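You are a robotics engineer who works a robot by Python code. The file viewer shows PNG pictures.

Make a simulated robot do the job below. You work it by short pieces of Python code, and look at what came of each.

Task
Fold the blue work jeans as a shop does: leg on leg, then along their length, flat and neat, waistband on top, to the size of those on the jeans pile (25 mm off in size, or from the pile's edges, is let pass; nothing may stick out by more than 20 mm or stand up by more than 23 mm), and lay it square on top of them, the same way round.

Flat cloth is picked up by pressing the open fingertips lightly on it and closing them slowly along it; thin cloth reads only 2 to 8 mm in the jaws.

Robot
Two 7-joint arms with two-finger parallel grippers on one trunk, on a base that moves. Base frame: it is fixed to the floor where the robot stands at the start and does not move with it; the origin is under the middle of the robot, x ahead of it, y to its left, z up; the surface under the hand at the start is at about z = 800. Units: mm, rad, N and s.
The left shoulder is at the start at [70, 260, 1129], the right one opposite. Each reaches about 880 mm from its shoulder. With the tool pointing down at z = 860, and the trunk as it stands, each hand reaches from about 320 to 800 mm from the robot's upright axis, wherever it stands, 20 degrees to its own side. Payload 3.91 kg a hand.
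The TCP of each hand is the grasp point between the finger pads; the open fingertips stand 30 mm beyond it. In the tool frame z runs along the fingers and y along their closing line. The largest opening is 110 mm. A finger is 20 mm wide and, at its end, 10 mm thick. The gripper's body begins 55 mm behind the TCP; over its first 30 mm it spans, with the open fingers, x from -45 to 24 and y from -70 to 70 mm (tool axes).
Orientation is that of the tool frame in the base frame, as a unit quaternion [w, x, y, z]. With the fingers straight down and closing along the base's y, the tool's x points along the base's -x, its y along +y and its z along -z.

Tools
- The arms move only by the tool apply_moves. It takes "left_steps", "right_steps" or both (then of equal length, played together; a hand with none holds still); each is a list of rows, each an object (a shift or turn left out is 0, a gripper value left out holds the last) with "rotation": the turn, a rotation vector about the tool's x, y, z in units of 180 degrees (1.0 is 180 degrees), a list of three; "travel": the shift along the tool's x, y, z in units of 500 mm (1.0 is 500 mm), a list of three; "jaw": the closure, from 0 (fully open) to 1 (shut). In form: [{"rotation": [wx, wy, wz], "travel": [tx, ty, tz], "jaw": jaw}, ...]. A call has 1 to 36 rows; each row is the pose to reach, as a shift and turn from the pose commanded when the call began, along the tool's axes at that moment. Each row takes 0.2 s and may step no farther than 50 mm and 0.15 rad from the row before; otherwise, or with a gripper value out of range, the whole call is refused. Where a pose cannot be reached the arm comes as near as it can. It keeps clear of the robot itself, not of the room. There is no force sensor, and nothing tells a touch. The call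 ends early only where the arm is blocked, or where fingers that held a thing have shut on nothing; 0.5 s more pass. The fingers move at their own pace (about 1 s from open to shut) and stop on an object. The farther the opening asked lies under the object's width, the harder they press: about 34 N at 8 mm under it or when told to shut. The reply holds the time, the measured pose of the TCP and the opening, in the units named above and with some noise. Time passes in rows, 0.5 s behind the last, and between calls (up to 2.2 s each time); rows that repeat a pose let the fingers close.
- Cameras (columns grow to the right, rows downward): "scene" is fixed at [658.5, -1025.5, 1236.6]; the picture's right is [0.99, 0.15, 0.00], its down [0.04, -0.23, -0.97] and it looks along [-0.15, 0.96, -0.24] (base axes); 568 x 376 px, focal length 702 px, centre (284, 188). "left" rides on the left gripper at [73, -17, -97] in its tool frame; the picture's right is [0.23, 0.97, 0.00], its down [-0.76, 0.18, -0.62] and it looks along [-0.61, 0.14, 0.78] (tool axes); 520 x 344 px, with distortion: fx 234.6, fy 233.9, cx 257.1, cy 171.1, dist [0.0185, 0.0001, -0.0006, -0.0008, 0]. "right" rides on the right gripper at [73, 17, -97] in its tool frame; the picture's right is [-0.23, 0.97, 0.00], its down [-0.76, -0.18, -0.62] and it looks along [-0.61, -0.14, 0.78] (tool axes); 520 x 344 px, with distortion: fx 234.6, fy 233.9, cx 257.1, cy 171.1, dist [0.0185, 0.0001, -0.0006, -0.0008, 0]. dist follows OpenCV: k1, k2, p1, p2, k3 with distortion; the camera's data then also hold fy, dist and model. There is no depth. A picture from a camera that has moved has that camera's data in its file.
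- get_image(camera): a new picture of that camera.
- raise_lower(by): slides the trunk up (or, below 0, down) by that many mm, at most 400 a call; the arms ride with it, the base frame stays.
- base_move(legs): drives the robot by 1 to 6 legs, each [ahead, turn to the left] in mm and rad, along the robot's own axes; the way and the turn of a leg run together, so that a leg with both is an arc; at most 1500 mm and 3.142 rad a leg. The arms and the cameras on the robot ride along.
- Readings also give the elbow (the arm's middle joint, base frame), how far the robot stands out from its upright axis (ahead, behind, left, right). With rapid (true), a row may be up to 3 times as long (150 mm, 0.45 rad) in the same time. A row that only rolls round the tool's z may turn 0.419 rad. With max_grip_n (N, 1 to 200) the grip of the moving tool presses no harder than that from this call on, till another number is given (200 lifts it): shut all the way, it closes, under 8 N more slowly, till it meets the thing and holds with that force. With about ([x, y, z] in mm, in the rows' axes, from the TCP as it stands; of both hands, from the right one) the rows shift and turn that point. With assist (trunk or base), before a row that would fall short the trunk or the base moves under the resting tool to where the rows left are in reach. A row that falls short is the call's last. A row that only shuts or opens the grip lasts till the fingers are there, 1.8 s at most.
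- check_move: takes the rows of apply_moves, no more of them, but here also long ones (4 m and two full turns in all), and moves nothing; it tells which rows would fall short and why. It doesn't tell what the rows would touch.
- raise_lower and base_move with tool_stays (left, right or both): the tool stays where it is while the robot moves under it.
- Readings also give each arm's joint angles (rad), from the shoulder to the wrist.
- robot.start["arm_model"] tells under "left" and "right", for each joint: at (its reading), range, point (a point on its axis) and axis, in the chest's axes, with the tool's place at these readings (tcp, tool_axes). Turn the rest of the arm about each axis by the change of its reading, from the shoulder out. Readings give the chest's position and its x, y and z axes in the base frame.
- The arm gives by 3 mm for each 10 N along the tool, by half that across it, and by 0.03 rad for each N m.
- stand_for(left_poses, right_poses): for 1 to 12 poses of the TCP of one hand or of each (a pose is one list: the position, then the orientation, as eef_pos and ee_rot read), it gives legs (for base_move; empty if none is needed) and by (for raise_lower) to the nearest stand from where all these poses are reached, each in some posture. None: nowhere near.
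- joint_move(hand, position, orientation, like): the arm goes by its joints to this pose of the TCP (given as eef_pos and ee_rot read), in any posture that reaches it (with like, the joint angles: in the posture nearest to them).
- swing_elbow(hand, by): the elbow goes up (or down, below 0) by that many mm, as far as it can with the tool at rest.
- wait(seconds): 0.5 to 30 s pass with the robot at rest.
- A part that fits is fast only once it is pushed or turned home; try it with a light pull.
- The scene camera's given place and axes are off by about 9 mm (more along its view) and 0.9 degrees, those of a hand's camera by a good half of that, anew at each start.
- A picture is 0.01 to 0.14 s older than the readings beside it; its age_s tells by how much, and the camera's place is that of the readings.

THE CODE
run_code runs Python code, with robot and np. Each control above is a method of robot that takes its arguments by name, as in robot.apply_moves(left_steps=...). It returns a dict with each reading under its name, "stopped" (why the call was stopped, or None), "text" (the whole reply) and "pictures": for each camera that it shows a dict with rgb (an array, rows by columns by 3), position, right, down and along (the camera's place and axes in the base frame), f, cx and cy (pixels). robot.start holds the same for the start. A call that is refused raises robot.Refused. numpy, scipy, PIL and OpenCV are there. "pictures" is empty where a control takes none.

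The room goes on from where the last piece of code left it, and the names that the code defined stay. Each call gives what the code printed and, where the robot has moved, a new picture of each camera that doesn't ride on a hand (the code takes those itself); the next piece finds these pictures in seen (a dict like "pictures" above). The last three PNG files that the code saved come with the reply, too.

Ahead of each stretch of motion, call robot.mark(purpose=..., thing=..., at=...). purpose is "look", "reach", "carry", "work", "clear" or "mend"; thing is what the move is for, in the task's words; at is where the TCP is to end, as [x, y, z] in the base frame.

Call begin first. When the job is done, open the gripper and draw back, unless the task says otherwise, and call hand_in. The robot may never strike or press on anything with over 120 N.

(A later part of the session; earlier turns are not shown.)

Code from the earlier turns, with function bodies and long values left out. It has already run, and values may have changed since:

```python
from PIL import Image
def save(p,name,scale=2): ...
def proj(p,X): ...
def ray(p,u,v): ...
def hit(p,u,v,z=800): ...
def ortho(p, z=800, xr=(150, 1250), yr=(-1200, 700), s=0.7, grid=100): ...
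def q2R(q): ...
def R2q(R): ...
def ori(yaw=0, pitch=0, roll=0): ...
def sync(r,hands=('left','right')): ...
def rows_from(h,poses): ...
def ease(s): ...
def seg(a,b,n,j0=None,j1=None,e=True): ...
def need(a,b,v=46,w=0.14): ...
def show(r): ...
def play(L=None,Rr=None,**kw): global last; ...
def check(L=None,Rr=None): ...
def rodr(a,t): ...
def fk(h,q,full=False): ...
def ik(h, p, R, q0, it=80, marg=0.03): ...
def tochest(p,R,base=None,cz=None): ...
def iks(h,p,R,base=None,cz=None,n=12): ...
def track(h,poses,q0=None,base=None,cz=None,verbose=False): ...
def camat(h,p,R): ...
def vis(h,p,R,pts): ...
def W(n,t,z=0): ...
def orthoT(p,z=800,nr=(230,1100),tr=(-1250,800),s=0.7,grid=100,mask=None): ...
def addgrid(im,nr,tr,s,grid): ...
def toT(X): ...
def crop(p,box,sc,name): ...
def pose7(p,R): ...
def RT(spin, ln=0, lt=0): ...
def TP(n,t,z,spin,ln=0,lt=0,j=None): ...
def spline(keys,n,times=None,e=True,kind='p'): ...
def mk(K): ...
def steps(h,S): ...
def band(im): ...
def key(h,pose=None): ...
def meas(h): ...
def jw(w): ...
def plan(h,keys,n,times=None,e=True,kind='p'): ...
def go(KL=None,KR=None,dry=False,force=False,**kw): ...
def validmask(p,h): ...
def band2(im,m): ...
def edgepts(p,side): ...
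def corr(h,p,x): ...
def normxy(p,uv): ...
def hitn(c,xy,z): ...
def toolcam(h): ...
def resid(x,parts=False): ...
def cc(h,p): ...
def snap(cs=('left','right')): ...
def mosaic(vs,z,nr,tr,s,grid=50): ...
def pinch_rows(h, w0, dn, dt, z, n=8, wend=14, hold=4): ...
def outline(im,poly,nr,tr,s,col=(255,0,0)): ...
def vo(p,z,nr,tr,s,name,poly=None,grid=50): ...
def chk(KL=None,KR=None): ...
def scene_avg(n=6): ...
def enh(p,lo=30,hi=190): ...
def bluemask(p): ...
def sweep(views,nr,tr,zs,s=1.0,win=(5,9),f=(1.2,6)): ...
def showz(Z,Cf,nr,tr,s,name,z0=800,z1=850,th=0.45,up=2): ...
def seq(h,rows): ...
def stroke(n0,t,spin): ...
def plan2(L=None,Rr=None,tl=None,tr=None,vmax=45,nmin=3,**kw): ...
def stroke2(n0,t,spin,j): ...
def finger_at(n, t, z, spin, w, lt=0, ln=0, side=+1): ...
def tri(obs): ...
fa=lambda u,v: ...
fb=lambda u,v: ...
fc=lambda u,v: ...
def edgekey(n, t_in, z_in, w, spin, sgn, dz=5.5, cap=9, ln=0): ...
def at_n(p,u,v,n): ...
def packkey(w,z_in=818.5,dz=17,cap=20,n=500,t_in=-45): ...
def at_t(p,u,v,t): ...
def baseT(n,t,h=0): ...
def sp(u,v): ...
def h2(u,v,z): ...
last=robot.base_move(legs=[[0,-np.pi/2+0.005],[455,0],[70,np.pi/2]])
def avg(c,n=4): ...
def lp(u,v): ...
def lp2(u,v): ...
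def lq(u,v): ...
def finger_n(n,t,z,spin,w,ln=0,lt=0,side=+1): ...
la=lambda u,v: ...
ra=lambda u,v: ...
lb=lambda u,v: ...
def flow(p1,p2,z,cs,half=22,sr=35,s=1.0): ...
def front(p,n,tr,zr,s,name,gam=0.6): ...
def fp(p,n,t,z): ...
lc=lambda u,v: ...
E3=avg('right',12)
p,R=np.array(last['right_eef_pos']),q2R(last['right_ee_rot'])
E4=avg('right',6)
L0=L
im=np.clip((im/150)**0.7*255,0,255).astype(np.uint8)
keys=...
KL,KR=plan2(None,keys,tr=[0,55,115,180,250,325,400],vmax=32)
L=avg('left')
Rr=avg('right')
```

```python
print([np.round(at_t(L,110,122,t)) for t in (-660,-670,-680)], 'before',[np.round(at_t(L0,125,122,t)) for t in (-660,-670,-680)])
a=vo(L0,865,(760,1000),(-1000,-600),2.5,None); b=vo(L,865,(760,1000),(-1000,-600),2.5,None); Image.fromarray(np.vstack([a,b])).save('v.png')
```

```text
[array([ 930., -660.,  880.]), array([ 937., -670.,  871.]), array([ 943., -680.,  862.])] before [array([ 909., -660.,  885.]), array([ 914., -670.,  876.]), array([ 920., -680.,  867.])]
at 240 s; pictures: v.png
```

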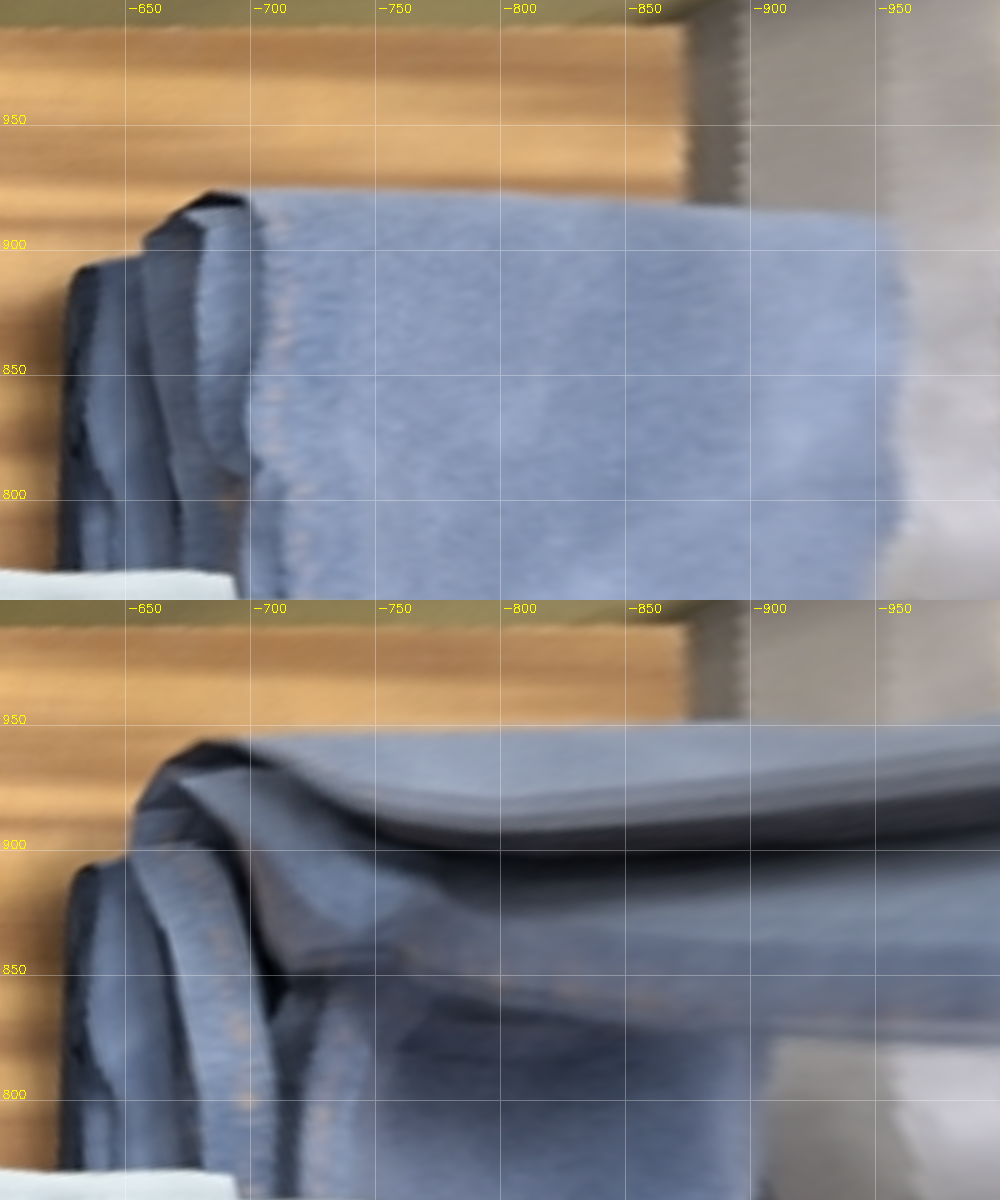

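```python
robot.mark(purpose='mend',thing='top layer of the folded jeans',at=W(572,-844,890).tolist())
keys=[(775,-841,1127,-270,22,0,1),(725,-842,1078,-270,30,0,1),(678,-843,1025,-270,40,0,1)]
KL,KR=plan2(None,keys,tr=[0,60,130,200],vmax=30)
print(len(KR)); go(None,KR)
L=avg('left'); Rr=avg('right')
Image.fromarray(np.asarray(L['rgb'])[0:190,70:370]).resize((1200,760),Image.BICUBIC).save('l.png'); save(Rr,'r.png')
vo(L,865,(760,1000),(-1000,-600),2.5,'v.png')
```

```text
10
right max step [27.42  0.06]
t 243.2 stopped None base [66.2, -519.9, -0.257] chest z 1347.0
  left [617.8, -607.2, 1046.2] [-0.496, -0.469, 0.603, -0.414] w 11.2 q [1.251, 0.593, -1.936, 1.482, 0.209, 0.581, -1.986] el [545.0, -180.0, 1233.0]
  right [462.8, -963.7, 1047.5] [0.215, -0.589, 0.733, -0.266] w 7.9 q [1.613, 1.033, -2.014, 2.269, -0.827, -0.85, 0.925] el [198.0, -1142.0, 1343.0]
   left tip [ 733.84 -489.96 1041.22   88.15    0.18  -80.44] cmd [ 735.  -490.  1040.    88.     0.   -80.     0.9]
   right tip [ 678.22 -841.8  1024.51 -270.03   39.98    0.09] cmd [ 678. -843. 1025. -270.   40.    0.    1.]
at 243 s; pictures: scene, l.png, r.png, v.png
```

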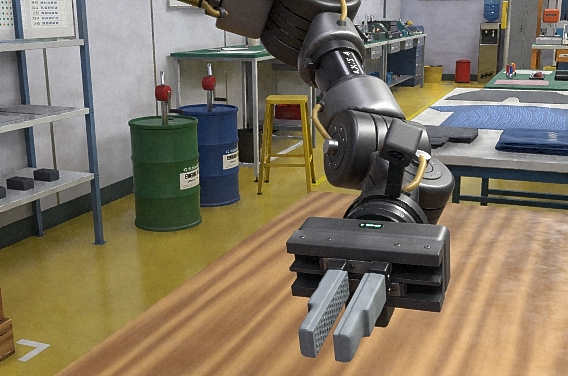

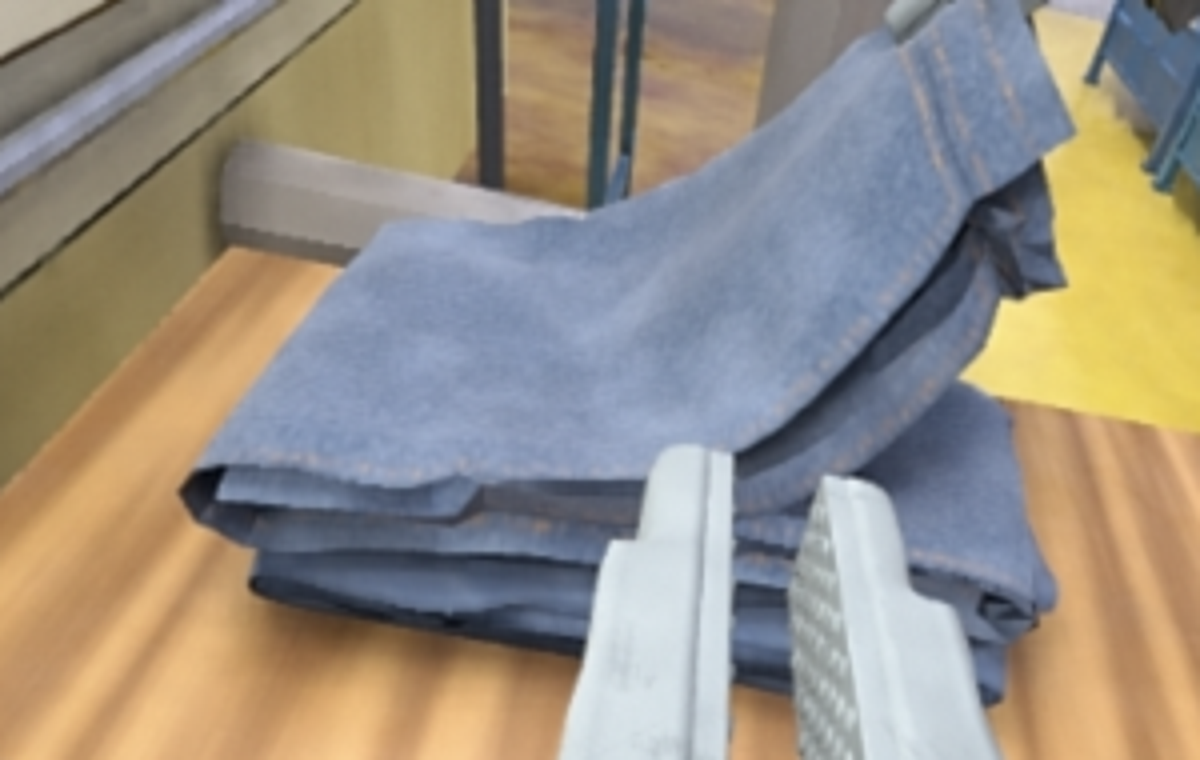

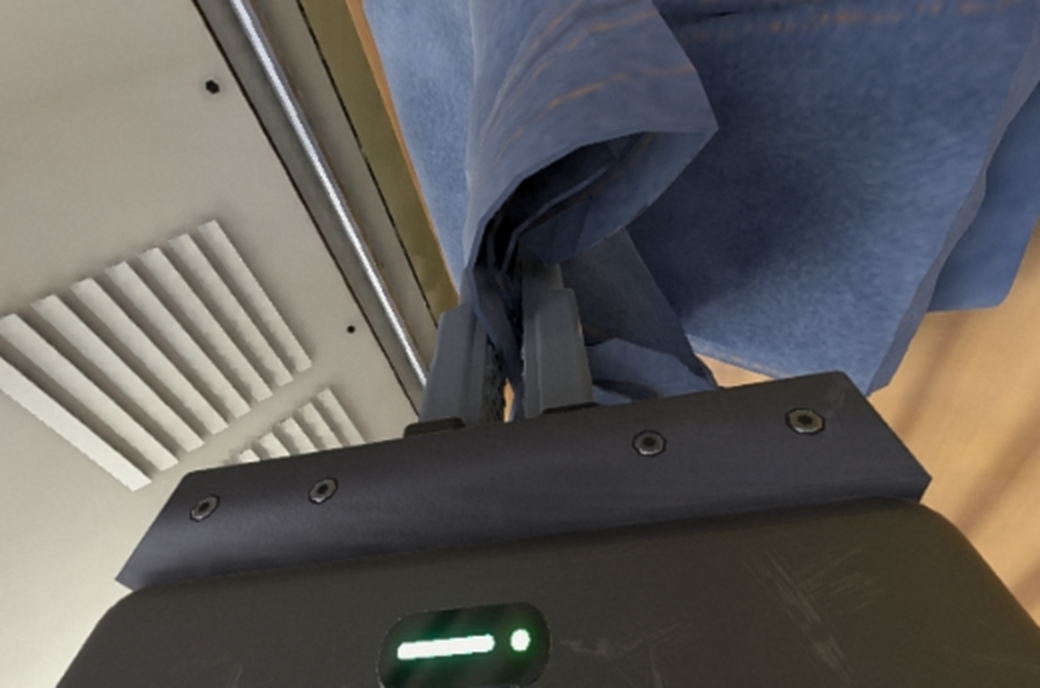

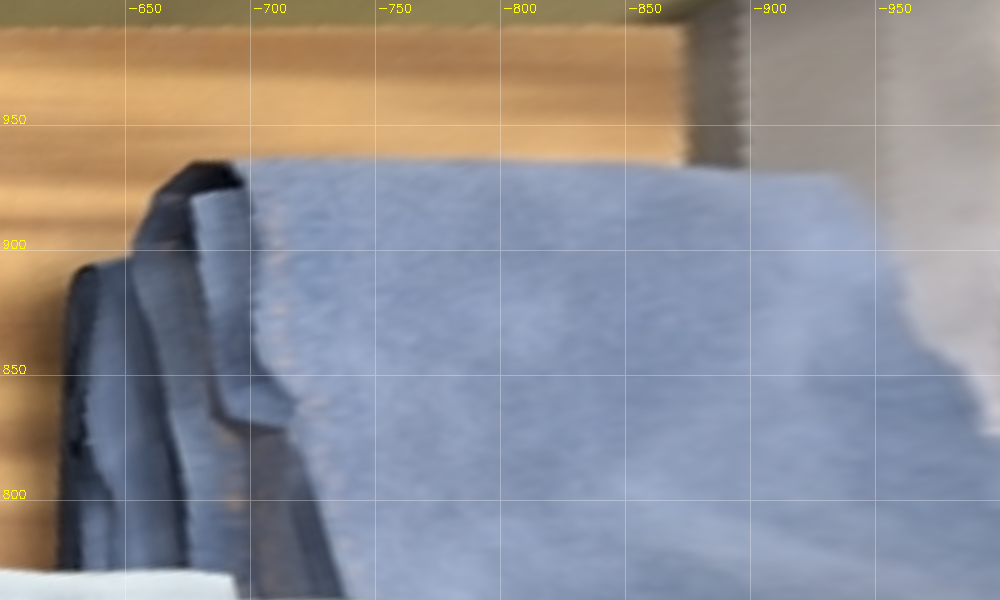

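```python
keys=[(640,-845,975,-270,52,0,1),(613,-847,925,-270,63,0,1),(603,-846,895,-270,69,0,1),(600,-843,880,-270,70,0,1)]
KL,KR=plan2(None,keys,tr=[0,65,125,165,195],vmax=26)
print(len(KR)); go(None,KR)
L=avg('left'); E5=avg('right',6)
crop(L,(95,40,375,190),4,'l.png')
im=np.asarray(E5['rgb'])[0:215,180:400].astype(float); im=np.clip((im/170)**0.7*255,0,255).astype(np.uint8)
Image.fromarray(im).resize((1100,1075),Image.BICUBIC).rotate(-90,expand=True).save('r.png')
vo(L,865,(500,1000),(-1000,-600),2,'v.png')
```

```text
11
right max step [24.45  0.07]
t 245.8 stopped None base [66.2, -519.9, -0.257] chest z 1347.8
  left [617.6, -607.1, 1046.2] [-0.496, -0.469, 0.603, -0.413] w 11.2 q [1.25, 0.593, -1.936, 1.48, 0.209, 0.583, -1.986] el [545.0, -180.0, 1233.0]
  right [378.0, -944.7, 890.7] [0.359, -0.514, 0.639, -0.446] w 7.7 q [0.258, 0.925, -1.621, 1.925, 1.227, -0.461, -0.911] el [54.0, -1076.0, 1104.0]
   left tip [ 733.59 -489.9  1041.19   88.15    0.08  -80.39] cmd [ 735.  -490.  1040.    88.     0.   -80.     0.9]
   right tip [ 600.2  -841.47  880.36 -269.97   69.84    0.05] cmd [ 600. -843.  880. -270.   70.    0.    1.]
at 246 s; pictures: scene, l.png, r.png, v.png
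```

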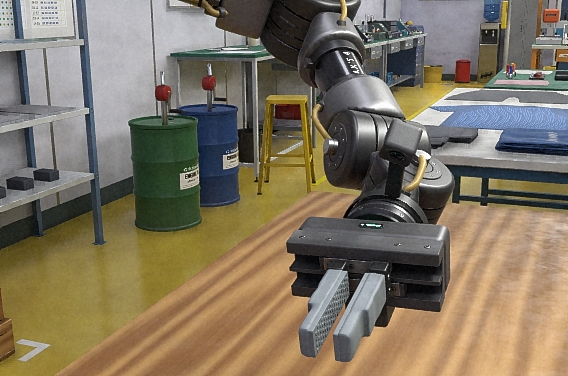

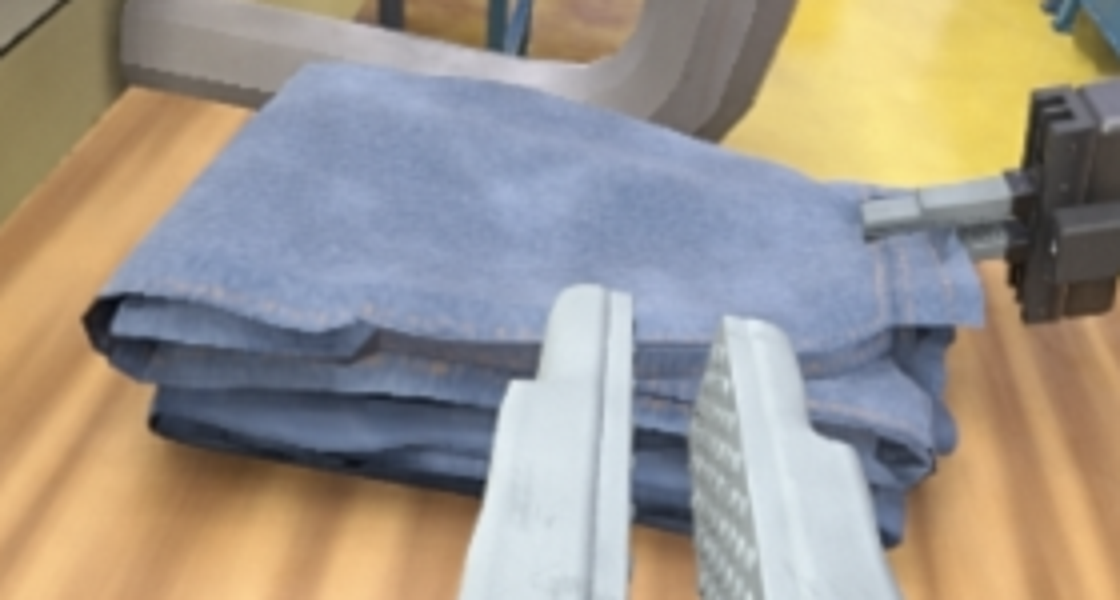

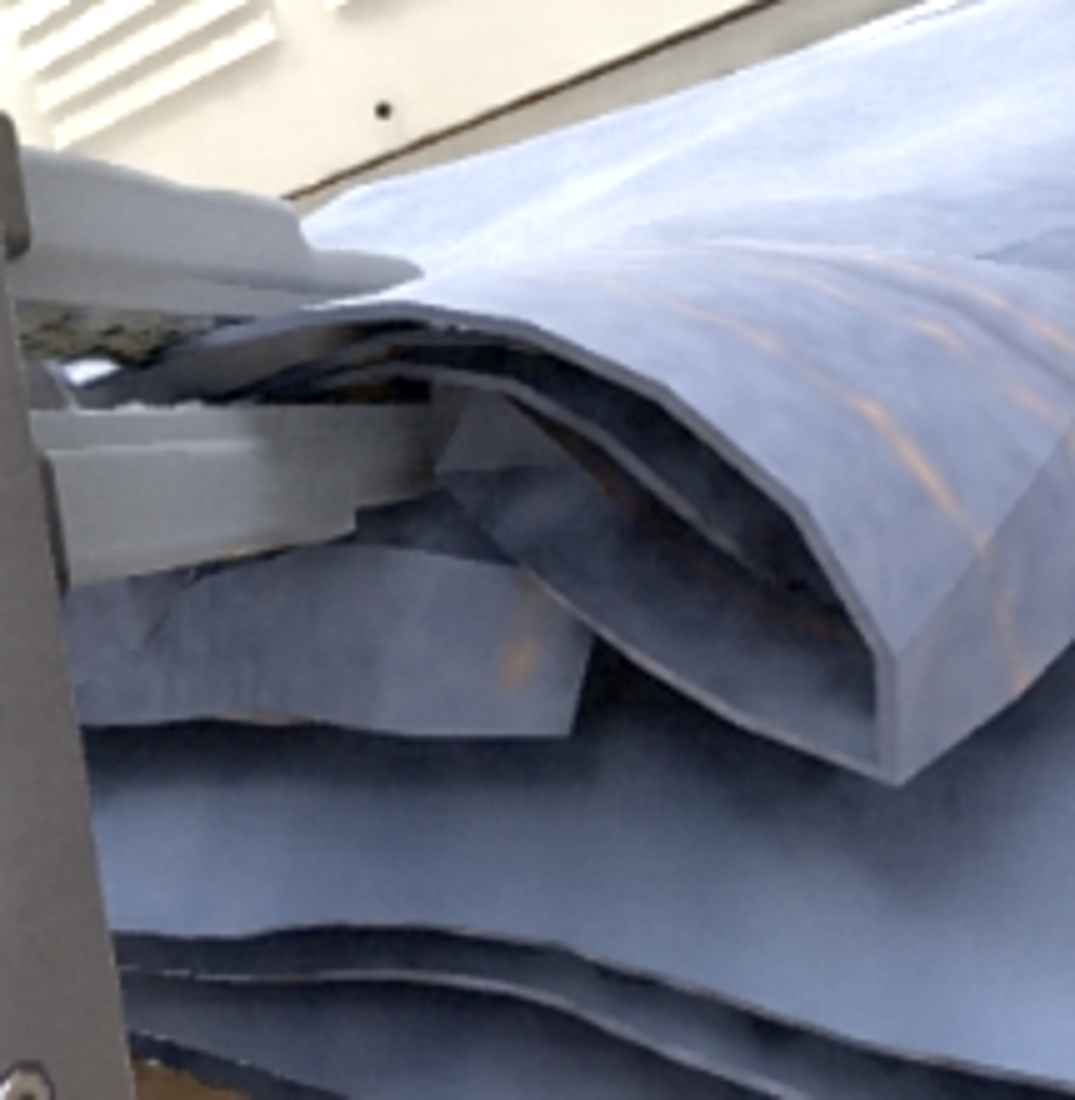

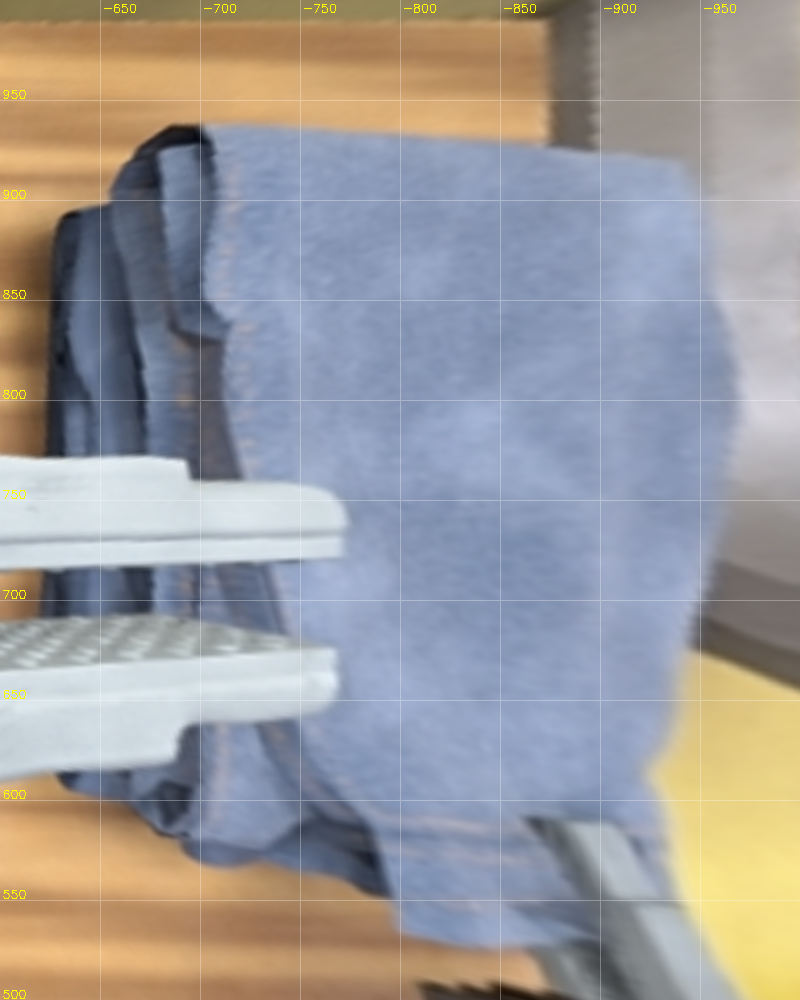

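```python
robot.mark(purpose='clear',thing='folded blue work jeans',at=W(690,-800,1115).tolist())
ln_=600-9*0.342; lz=880-9*0.94
KR=[finger_n(n,-843,z,-270,w,70,side=-1) for n,z,w in ((ln_,lz,18),(ln_,lz-1,32),(ln_-4,lz-2,44),(ln_-16,lz-3,50),(ln_-34,lz-5,50),(ln_-56,lz-7,50),(ln_-80,lz-7,50))]
go(None,KR)
E6=avg('right',4); front(E6,550,(-930,-700),(800,920),5,'f.png')
KL,KR=plan2(None,[(505,-843,925,-270,60,0,0.5),(560,-825,1030,-264,34,-13,0.25),(700,-805,1090,-256,10,-30,0)],tr=[0,.17,.55,1],vmax=42)
go(None,KR)
L=avg('left'); D3=avg('right'); crop(L,(95,40,375,190),4,'l.png'); vo(D3,870,(480,1000),(-1000,-600),2,'v.png')
```

```text
right max step [24.  0.]
t 247.7 stopped None base [66.2, -519.9, -0.257] chest z 1347.9
  left [617.2, -606.7, 1046.6] [-0.495, -0.469, 0.603, -0.414] w 11.2 q [1.25, 0.593, -1.936, 1.48, 0.211, 0.583, -1.986] el [545.0, -180.0, 1233.0]
  right [305.8, -929.1, 903.2] [0.359, -0.513, 0.639, -0.447] w 50.0 q [-0.073, 0.955, -1.401, 2.066, 1.258, -0.311, -1.084] el [-21.0, -1064.0, 1105.0]
   left tip [ 733.18 -489.59 1041.59   88.15    0.26  -80.38] cmd [ 735.  -490.  1040.    88.     0.   -80.     0.9]
   right tip [ 526.36 -841.8   892.92 -270.08   69.96   -0.09] cmd [ 527.18 -843.    892.73 -270.     70.      0.      0.55]
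right max step [35.68  0.14]
right hand would fall short: row 5, 6, 7, 8, 9, 10, 11, 12, 13, 14 (row 5: joint 4 at its end (1 is at the shoulder); short by 8.0 mm and 0.035 rad; another posture of the arm reaches the last pose; with assist the robot looks for a place from which the rows are in reach)
at 248 s; pictures: scene, f.png, l.png, v.png
```

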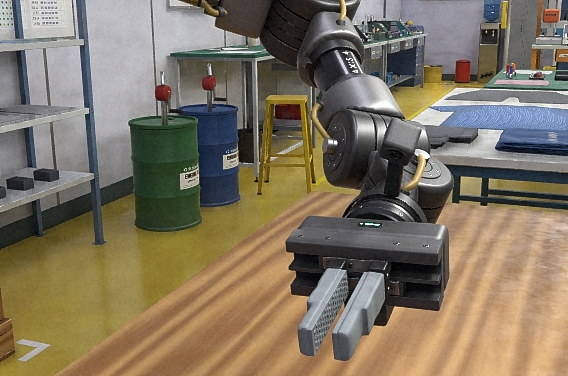

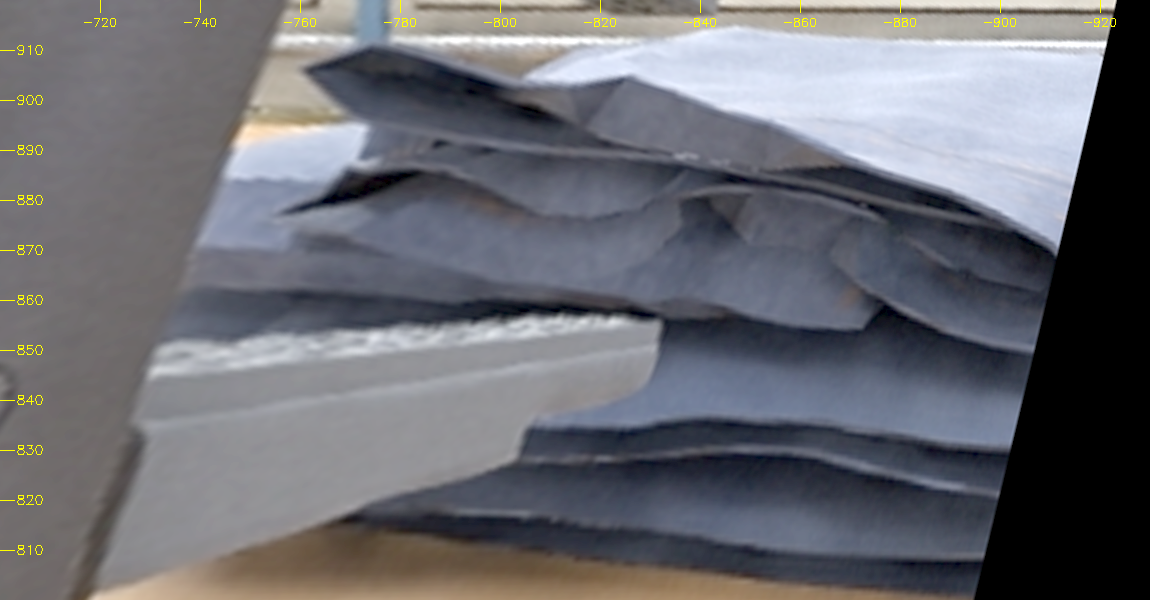

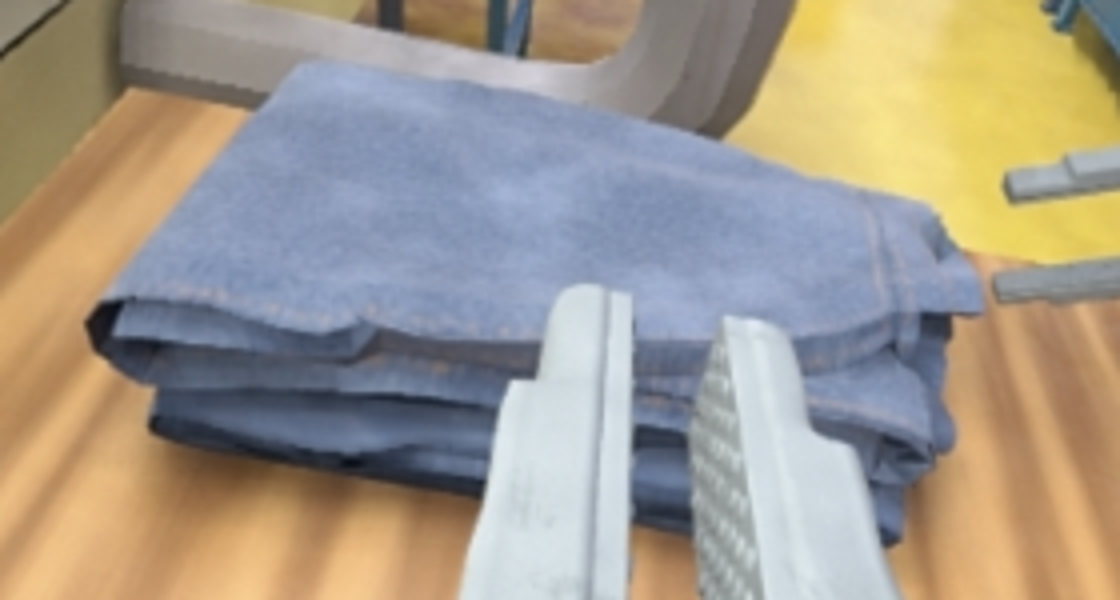

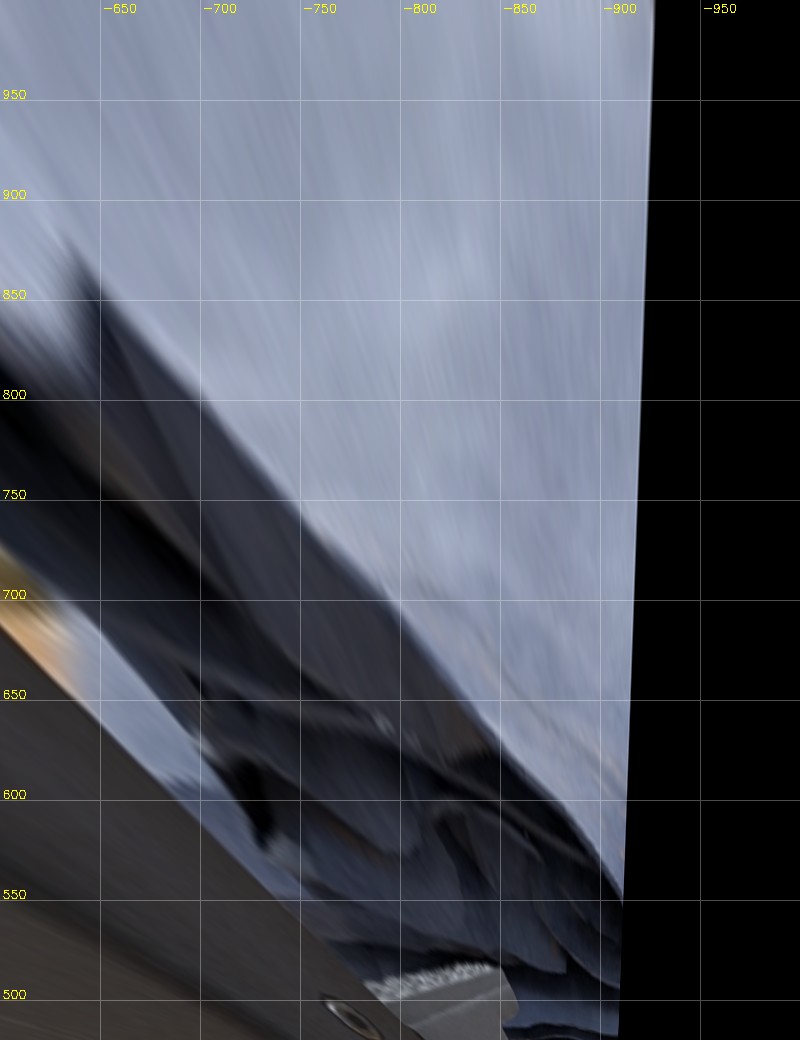

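```python
E6=avg('right',10); L=avg('left',10); print(toT(E6['position']))
crop(L,(280,80,360,165),13,'l.png'); front(E6,550,(-920,-720),(840,925),7,'f.png',0.55)
ld=lambda u,v:(95+u/4-.375,40+v/4-.375)
print('hip corner',tri([(L,*ld(983,312)),(E6,*fp(E6,550,-761,906))]))
print('hip top',tri([(L,*ld(978,282)),(E6,*fp(E6,550,-775,911))]))
print('lower leg corner',tri([(L,*ld(915,355)),(E6,*fp(E6,550,-756,877))]))
```

```text
[ 392.46 -918.31  922.27]
hip corner (array([ 563.66, -747.77,  904.75]), [array([0.1, 0.2]), array([-0.2, -0.2])])
hip top (array([ 565.54, -761.91,  910.44]), [array([0.2, 0.5]), array([-0.8, -0.5])])
lower leg corner (array([ 579.05, -738.79,  874.31]), [array([3.1, 4. ]), array([-6.4, -5.9])])
at 248 s; pictures: l.png, f.png
```

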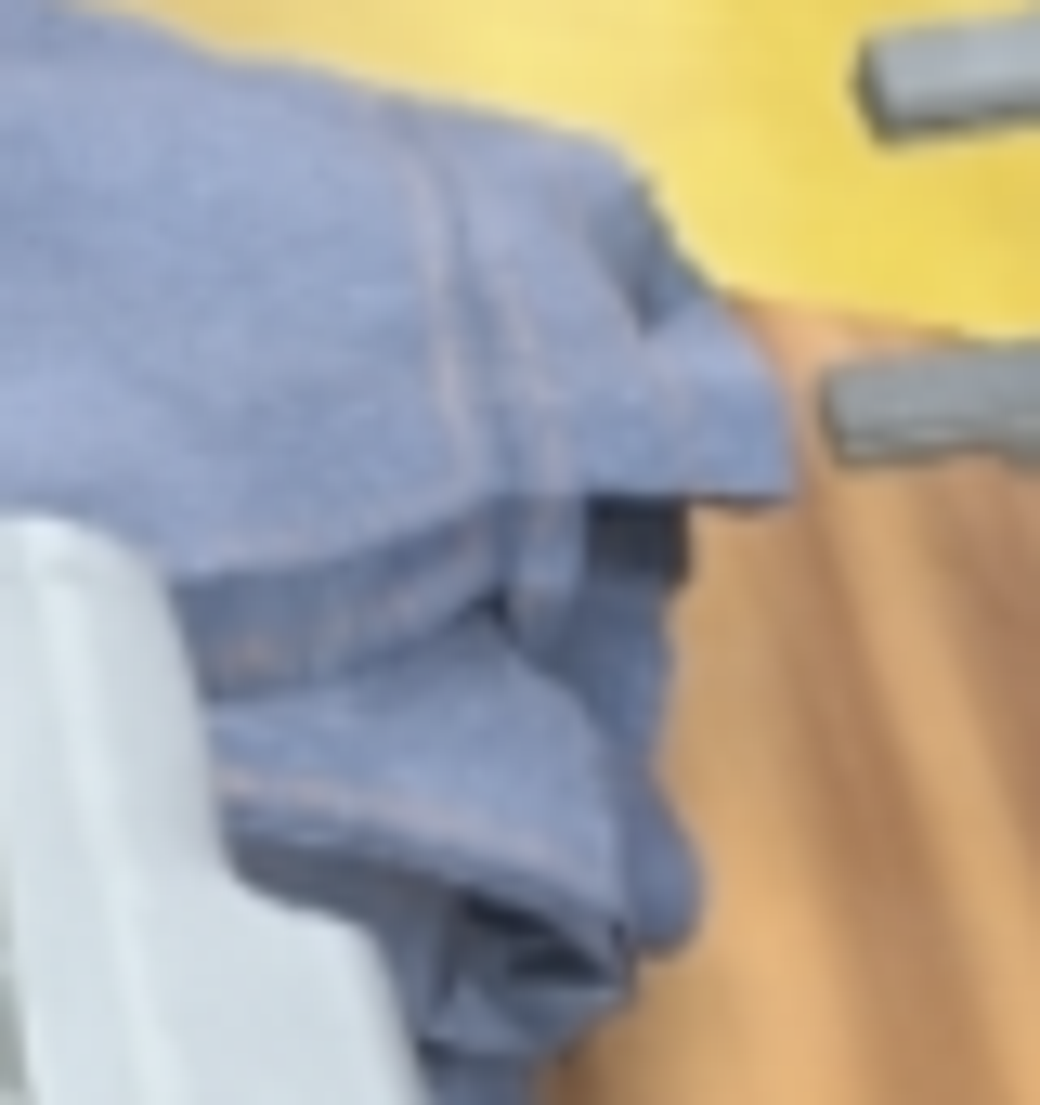

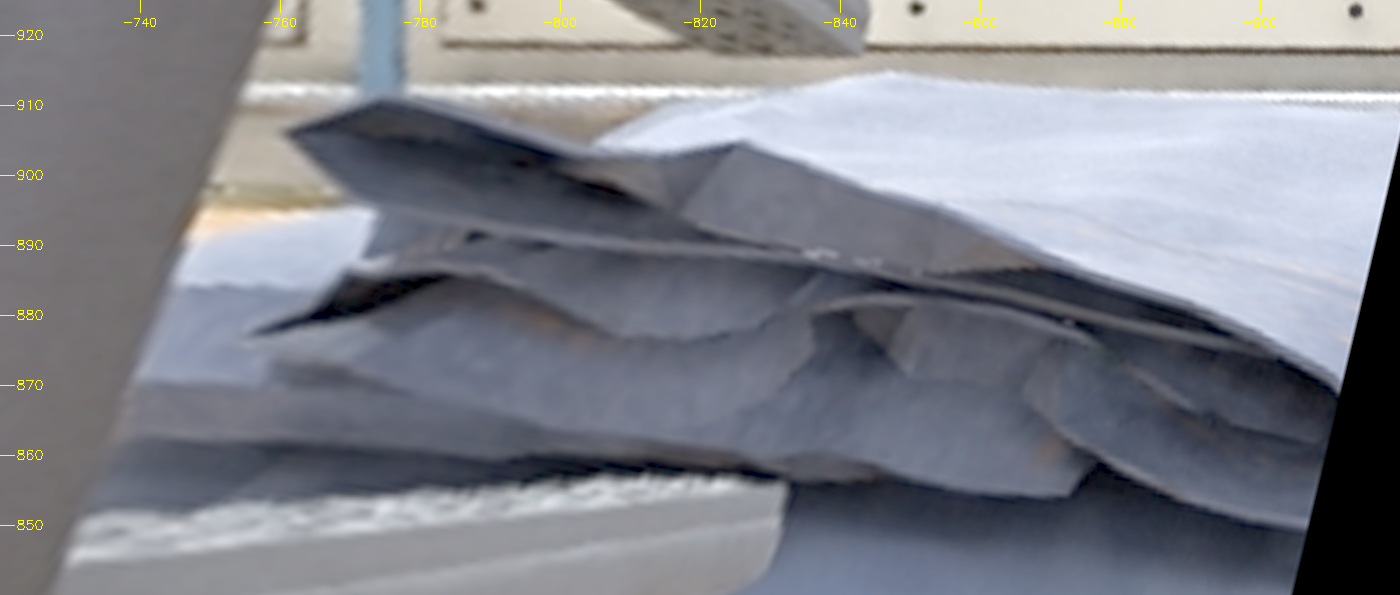

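```python
robot.mark(purpose='work',thing='waistband of the folded jeans',at=W(615,-788,900).tolist())
for keys,ts in (([(535,-841,945,-268,62,0,0.62),(595,-815,965,-228,33,0,0.65),(617,-790,925,-185,6,0,0.67),(617,-786,890,-180,3,0,0.67)],[0,.16,.52,.88,1]),):
    KL,KR=plan2(None,keys,tr=ts,vmax=40); print(len(KR),chk(None,KR))
```

```text
26 every row is in reach
at 248 s; pictures: scene
```

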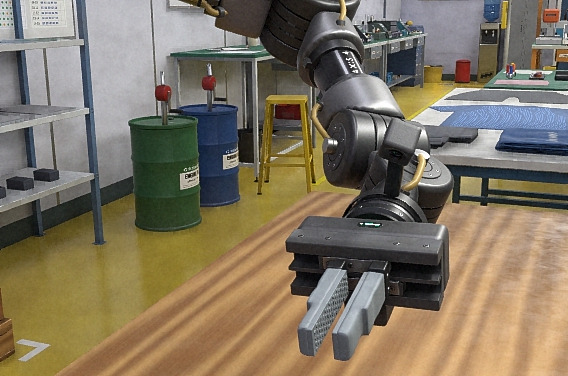

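```python
KL,KR=plan2(None,[(533,-841,942,-266,63,0,0.62),(595,-815,965,-228,35,0,0.65),(612,-787,925,-180,8,0,0.67)],tr=[0,.15,.55,1],vmax=40)
print(len(KR)); go(None,KR)
F1=avg('right'); L=avg('left'); save(F1,'r.png'); vo(F1,885,(500,700),(-950,-650),3.5,'v.png')
```

```text
21
right max step [15.23  0.15]
t 253.3 stopped None base [66.2, -519.9, -0.257] chest z 1348.0
  left [617.8, -606.9, 1046.3] [-0.496, -0.469, 0.603, -0.413] w 11.2 q [1.25, 0.593, -1.936, 1.48, 0.211, 0.583, -1.986] el [545.0, -180.0, 1233.0]
  right [425.3, -898.2, 954.5] [0.009, 0.991, -0.109, 0.07] w 36.2 q [1.55, 0.705, -2.08, 2.053, -1.061, -0.384, -0.33] el [304.0, -1081.0, 1326.0]
   left tip [ 733.74 -489.66 1041.29   88.15    0.08  -80.39] cmd [ 735.  -490.  1040.    88.     0.   -80.     0.9]
   right tip [ 612.48 -786.01  924.8  -180.15    8.1    -0.17] cmd [ 612.   -787.    925.   -180.      8.      0.      0.67]
at 253 s; pictures: scene, r.png, v.png
```

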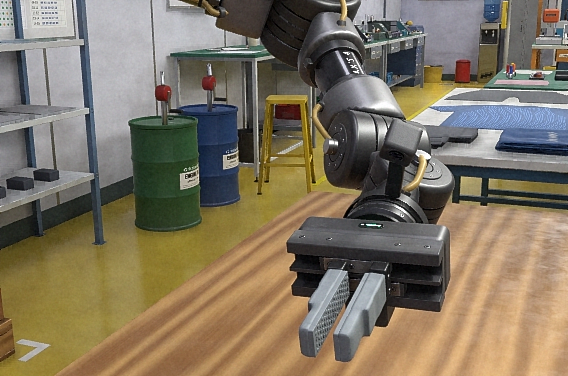

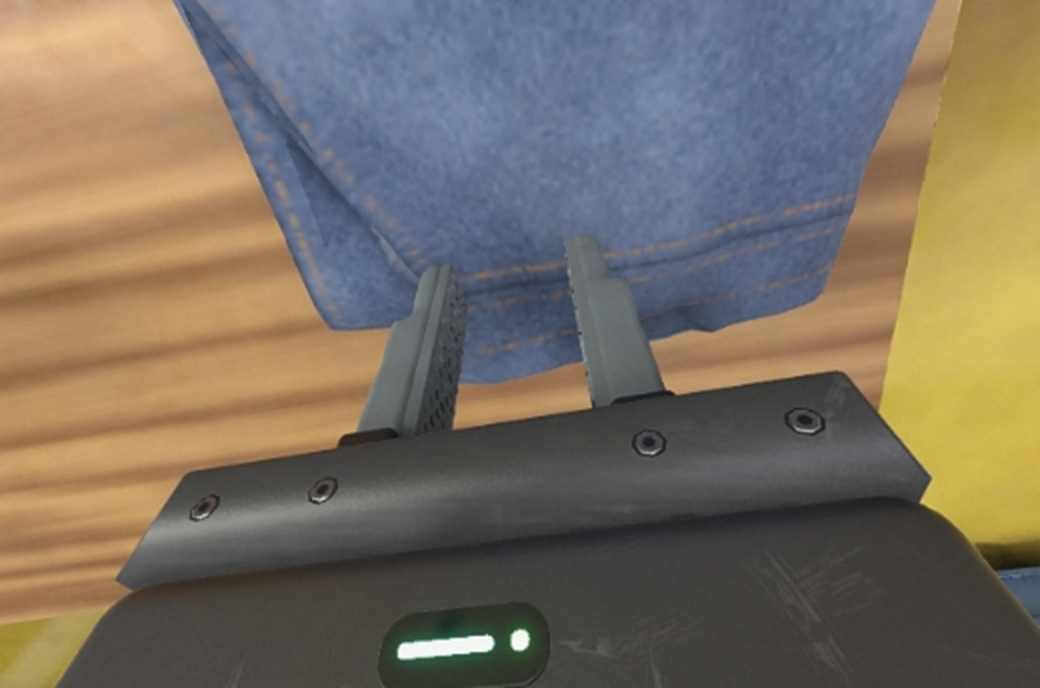

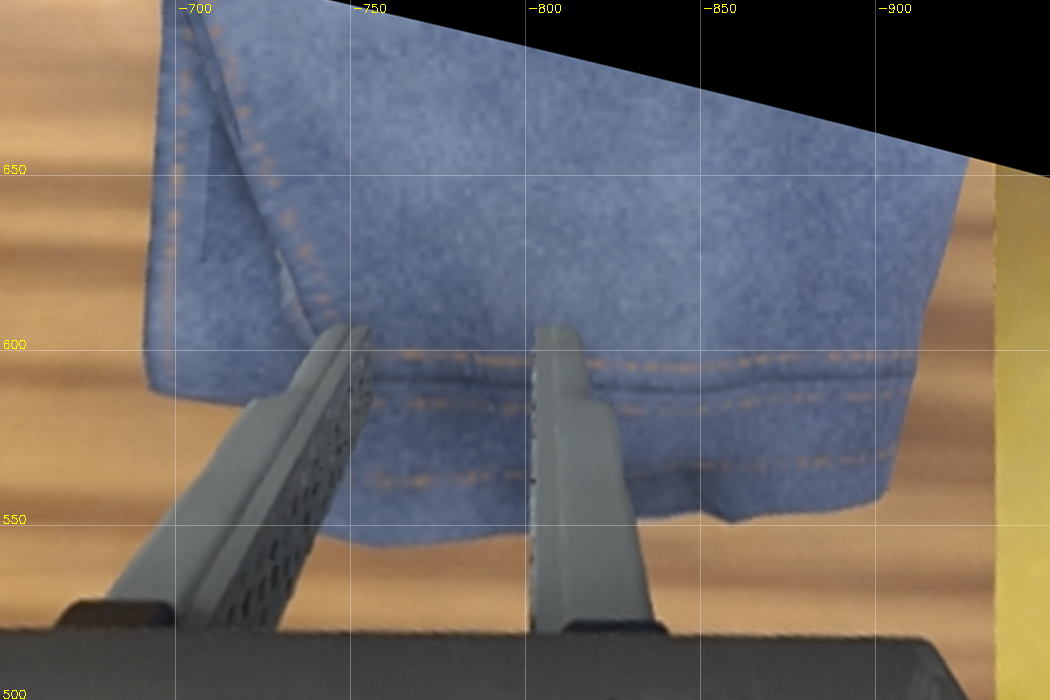

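```python
KR=seq('right',[(604,-787,905,None,4),(599,-787,885,None,1),(598,-787,870,None,0),(598,-787,862),(598,-787,860)])
go(None,KR); La=avg('left',2)
KR=seq('right',[(597,-787,876),(590,-787,897),(578,-787,903),(573,-787,885),(573,-787,868),(573,-787,857),(573,-787,855)])
go(None,KR); Lb=avg('left',2)
KR=seq('right',[(574,-787,870),(580,-787,895,None,2),(592,-787,922,None,6),(600,-787,935,None,8)])
go(None,KR); L=avg('left'); F2=avg('right')
a=np.hstack([np.asarray(x['rgb'])[70:170,275:365] for x in (La,Lb,L)]); Image.fromarray(a).resize((1620,600),Image.BICUBIC).save('l.png'); vo(F2,880,(500,700),(-950,-650),3.5,'v.png')
```

```text
right max step [20.65  0.07]
t 254.6 stopped None base [66.2, -519.9, -0.257] chest z 1348.1
  left [617.5, -606.4, 1046.4] [-0.495, -0.469, 0.603, -0.414] w 11.2 q [1.25, 0.593, -1.936, 1.478, 0.211, 0.583, -1.988] el [545.0, -180.0, 1233.0]
  right [415.5, -896.1, 892.1] [0.001, 0.994, -0.106, 0.001] w 36.2 q [1.417, 0.651, -2.091, 1.855, -1.007, -0.283, -0.457] el [314.0, -1066.0, 1284.0]
   left tip [ 733.41 -489.23 1041.39   88.15    0.26  -80.38] cmd [ 735.  -490.  1040.    88.     0.   -80.     0.9]
   right tip [ 598.3  -786.03  862.1  -179.77    0.13   -0.1 ] cmd [ 598.   -787.    860.   -180.      0.      0.      0.67]
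right max step [22.14  0.  ]
t 256.7 stopped None base [66.2, -519.9, -0.257] chest z 1347.1
  left [617.4, -606.6, 1046.6] [-0.495, -0.469, 0.603, -0.414] w 11.2 q [1.251, 0.593, -1.936, 1.482, 0.209, 0.581, -1.986] el [545.0, -180.0, 1233.0]
  right [390.8, -890.6, 886.8] [0.001, 0.994, -0.106, 0.001] w 36.2 q [1.405, 0.668, -2.115, 1.932, -0.995, -0.342, -0.415] el [308.0, -1070.0, 1279.0]
   left tip [ 733.35 -489.45 1041.59   88.15    0.26  -80.38] cmd [ 735.  -490.  1040.    88.     0.   -80.     0.9]
   right tip [ 572.99 -785.96  856.8  -179.77    0.13   -0.1 ] cmd [ 573.   -787.    855.   -180.      0.      0.      0.67]
right max step [28.62  0.07]
t 257.9 stopped None base [66.2, -519.9, -0.257] chest z 1348.7
  left [617.9, -607.0, 1046.8] [-0.495, -0.469, 0.603, -0.414] w 11.2 q [1.25, 0.593, -1.936, 1.478, 0.211, 0.583, -1.986] el [545.0, -180.0, 1234.0]
  right [413.2, -896.1, 965.3] [0.006, 0.992, -0.106, 0.068] w 36.2 q [1.574, 0.721, -2.087, 2.112, -1.075, -0.384, -0.297] el [299.0, -1085.0, 1335.0]
   left tip [ 733.92 -489.73 1041.79   88.15    0.26  -80.38] cmd [ 735.  -490.  1040.    88.     0.   -80.     0.9]
   right tip [ 600.07 -786.38  935.58 -179.8     7.83    0.17] cmd [ 600.   -787.    935.   -180.      8.      0.      0.67]
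at 258 s; pictures: scene, l.png, v.png
```

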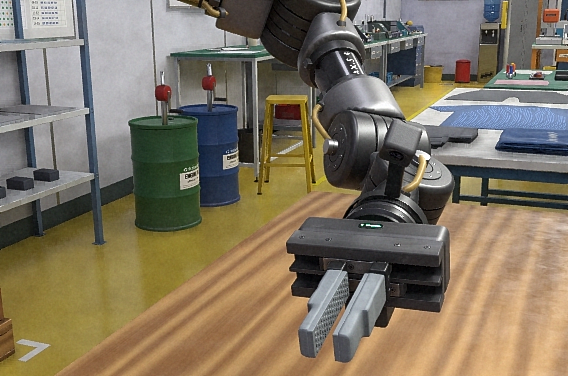

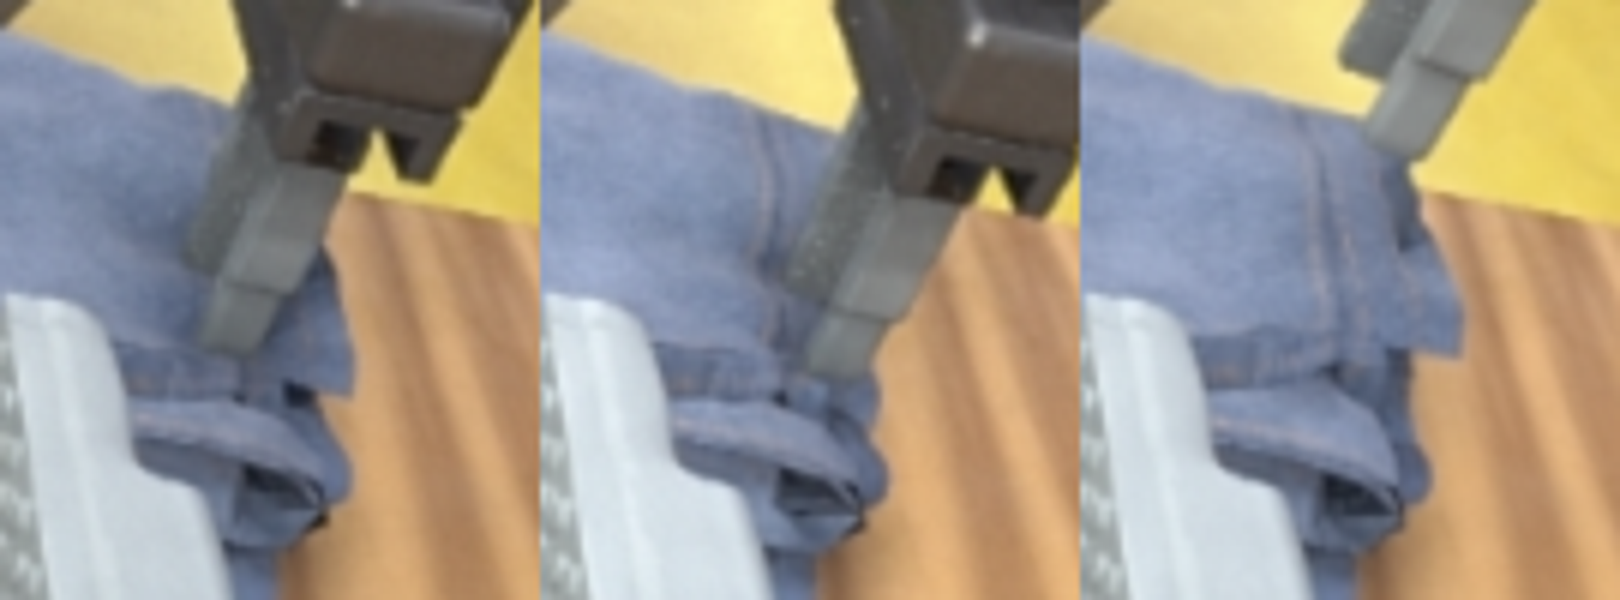

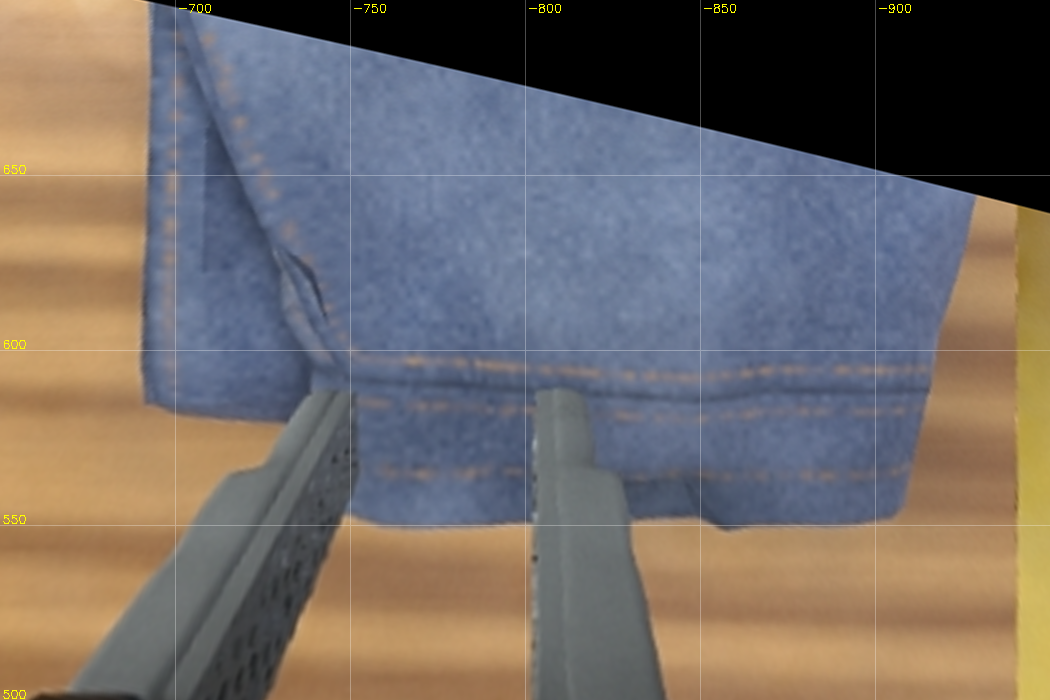

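```python
print('hip corner',tri([(L,338.3,128.8),(F2,*proj(F2,W(553,-748,880))[0])]),'top',tri([(L,338.3,121),(F2,*proj(F2,W(549,-762,880))[0])]))
robot.mark(purpose='reach',thing='right edge of the folded jeans',at=W(840,-975,900).tolist())
KL,KR=plan2(None,[(640,-788,1030,-215,10,-14,0.3),(700,-790,1105,-256,10,-29,0)],tr=[0,.5,1],vmax=40)
print(len(KR)); go(None,KR)
L=avg('left'); D3=avg('right'); crop(L,(95,40,375,190),4,'l.png'); vo(D3,870,(480,1000),(-1000,-600),2,'v.png')
```

```text
hip corner (array([ 555.18, -748.69,  881.05]), [array([ 0.8, -0.1]), array([-0.1, -1.5])]) top (array([ 555.18, -764.09,  888.16]), [array([ 0.9, -0.1]), array([-0.1, -1.6])])
13
right max step [19.28  0.14]
t 261.0 stopped None base [66.2, -519.9, -0.257] chest z 1347.5
  left [617.8, -606.8, 1046.2] [-0.495, -0.469, 0.603, -0.414] w 11.2 q [1.25, 0.593, -1.936, 1.48, 0.209, 0.581, -1.986] el [545.0, -180.0, 1233.0]
  right [511.7, -905.9, 1131.1] [0.164, 0.692, -0.672, 0.204] w 110.0 q [2.066, 0.185, -2.34, 1.894, -1.304, 0.075, 1.246] el [383.0, -919.0, 1508.0]
   left tip [ 733.78 -489.56 1041.19   88.15    0.26  -80.38] cmd [ 735.  -490.  1040.    88.     0.   -80.     0.9]
   right tip [ 699.34 -789.19 1105.21 -255.92   10.11  -28.63] cmd [ 700. -790. 1105. -256.   10.  -29.    0.]
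at 261 s; pictures: scene, l.png, v.png
```

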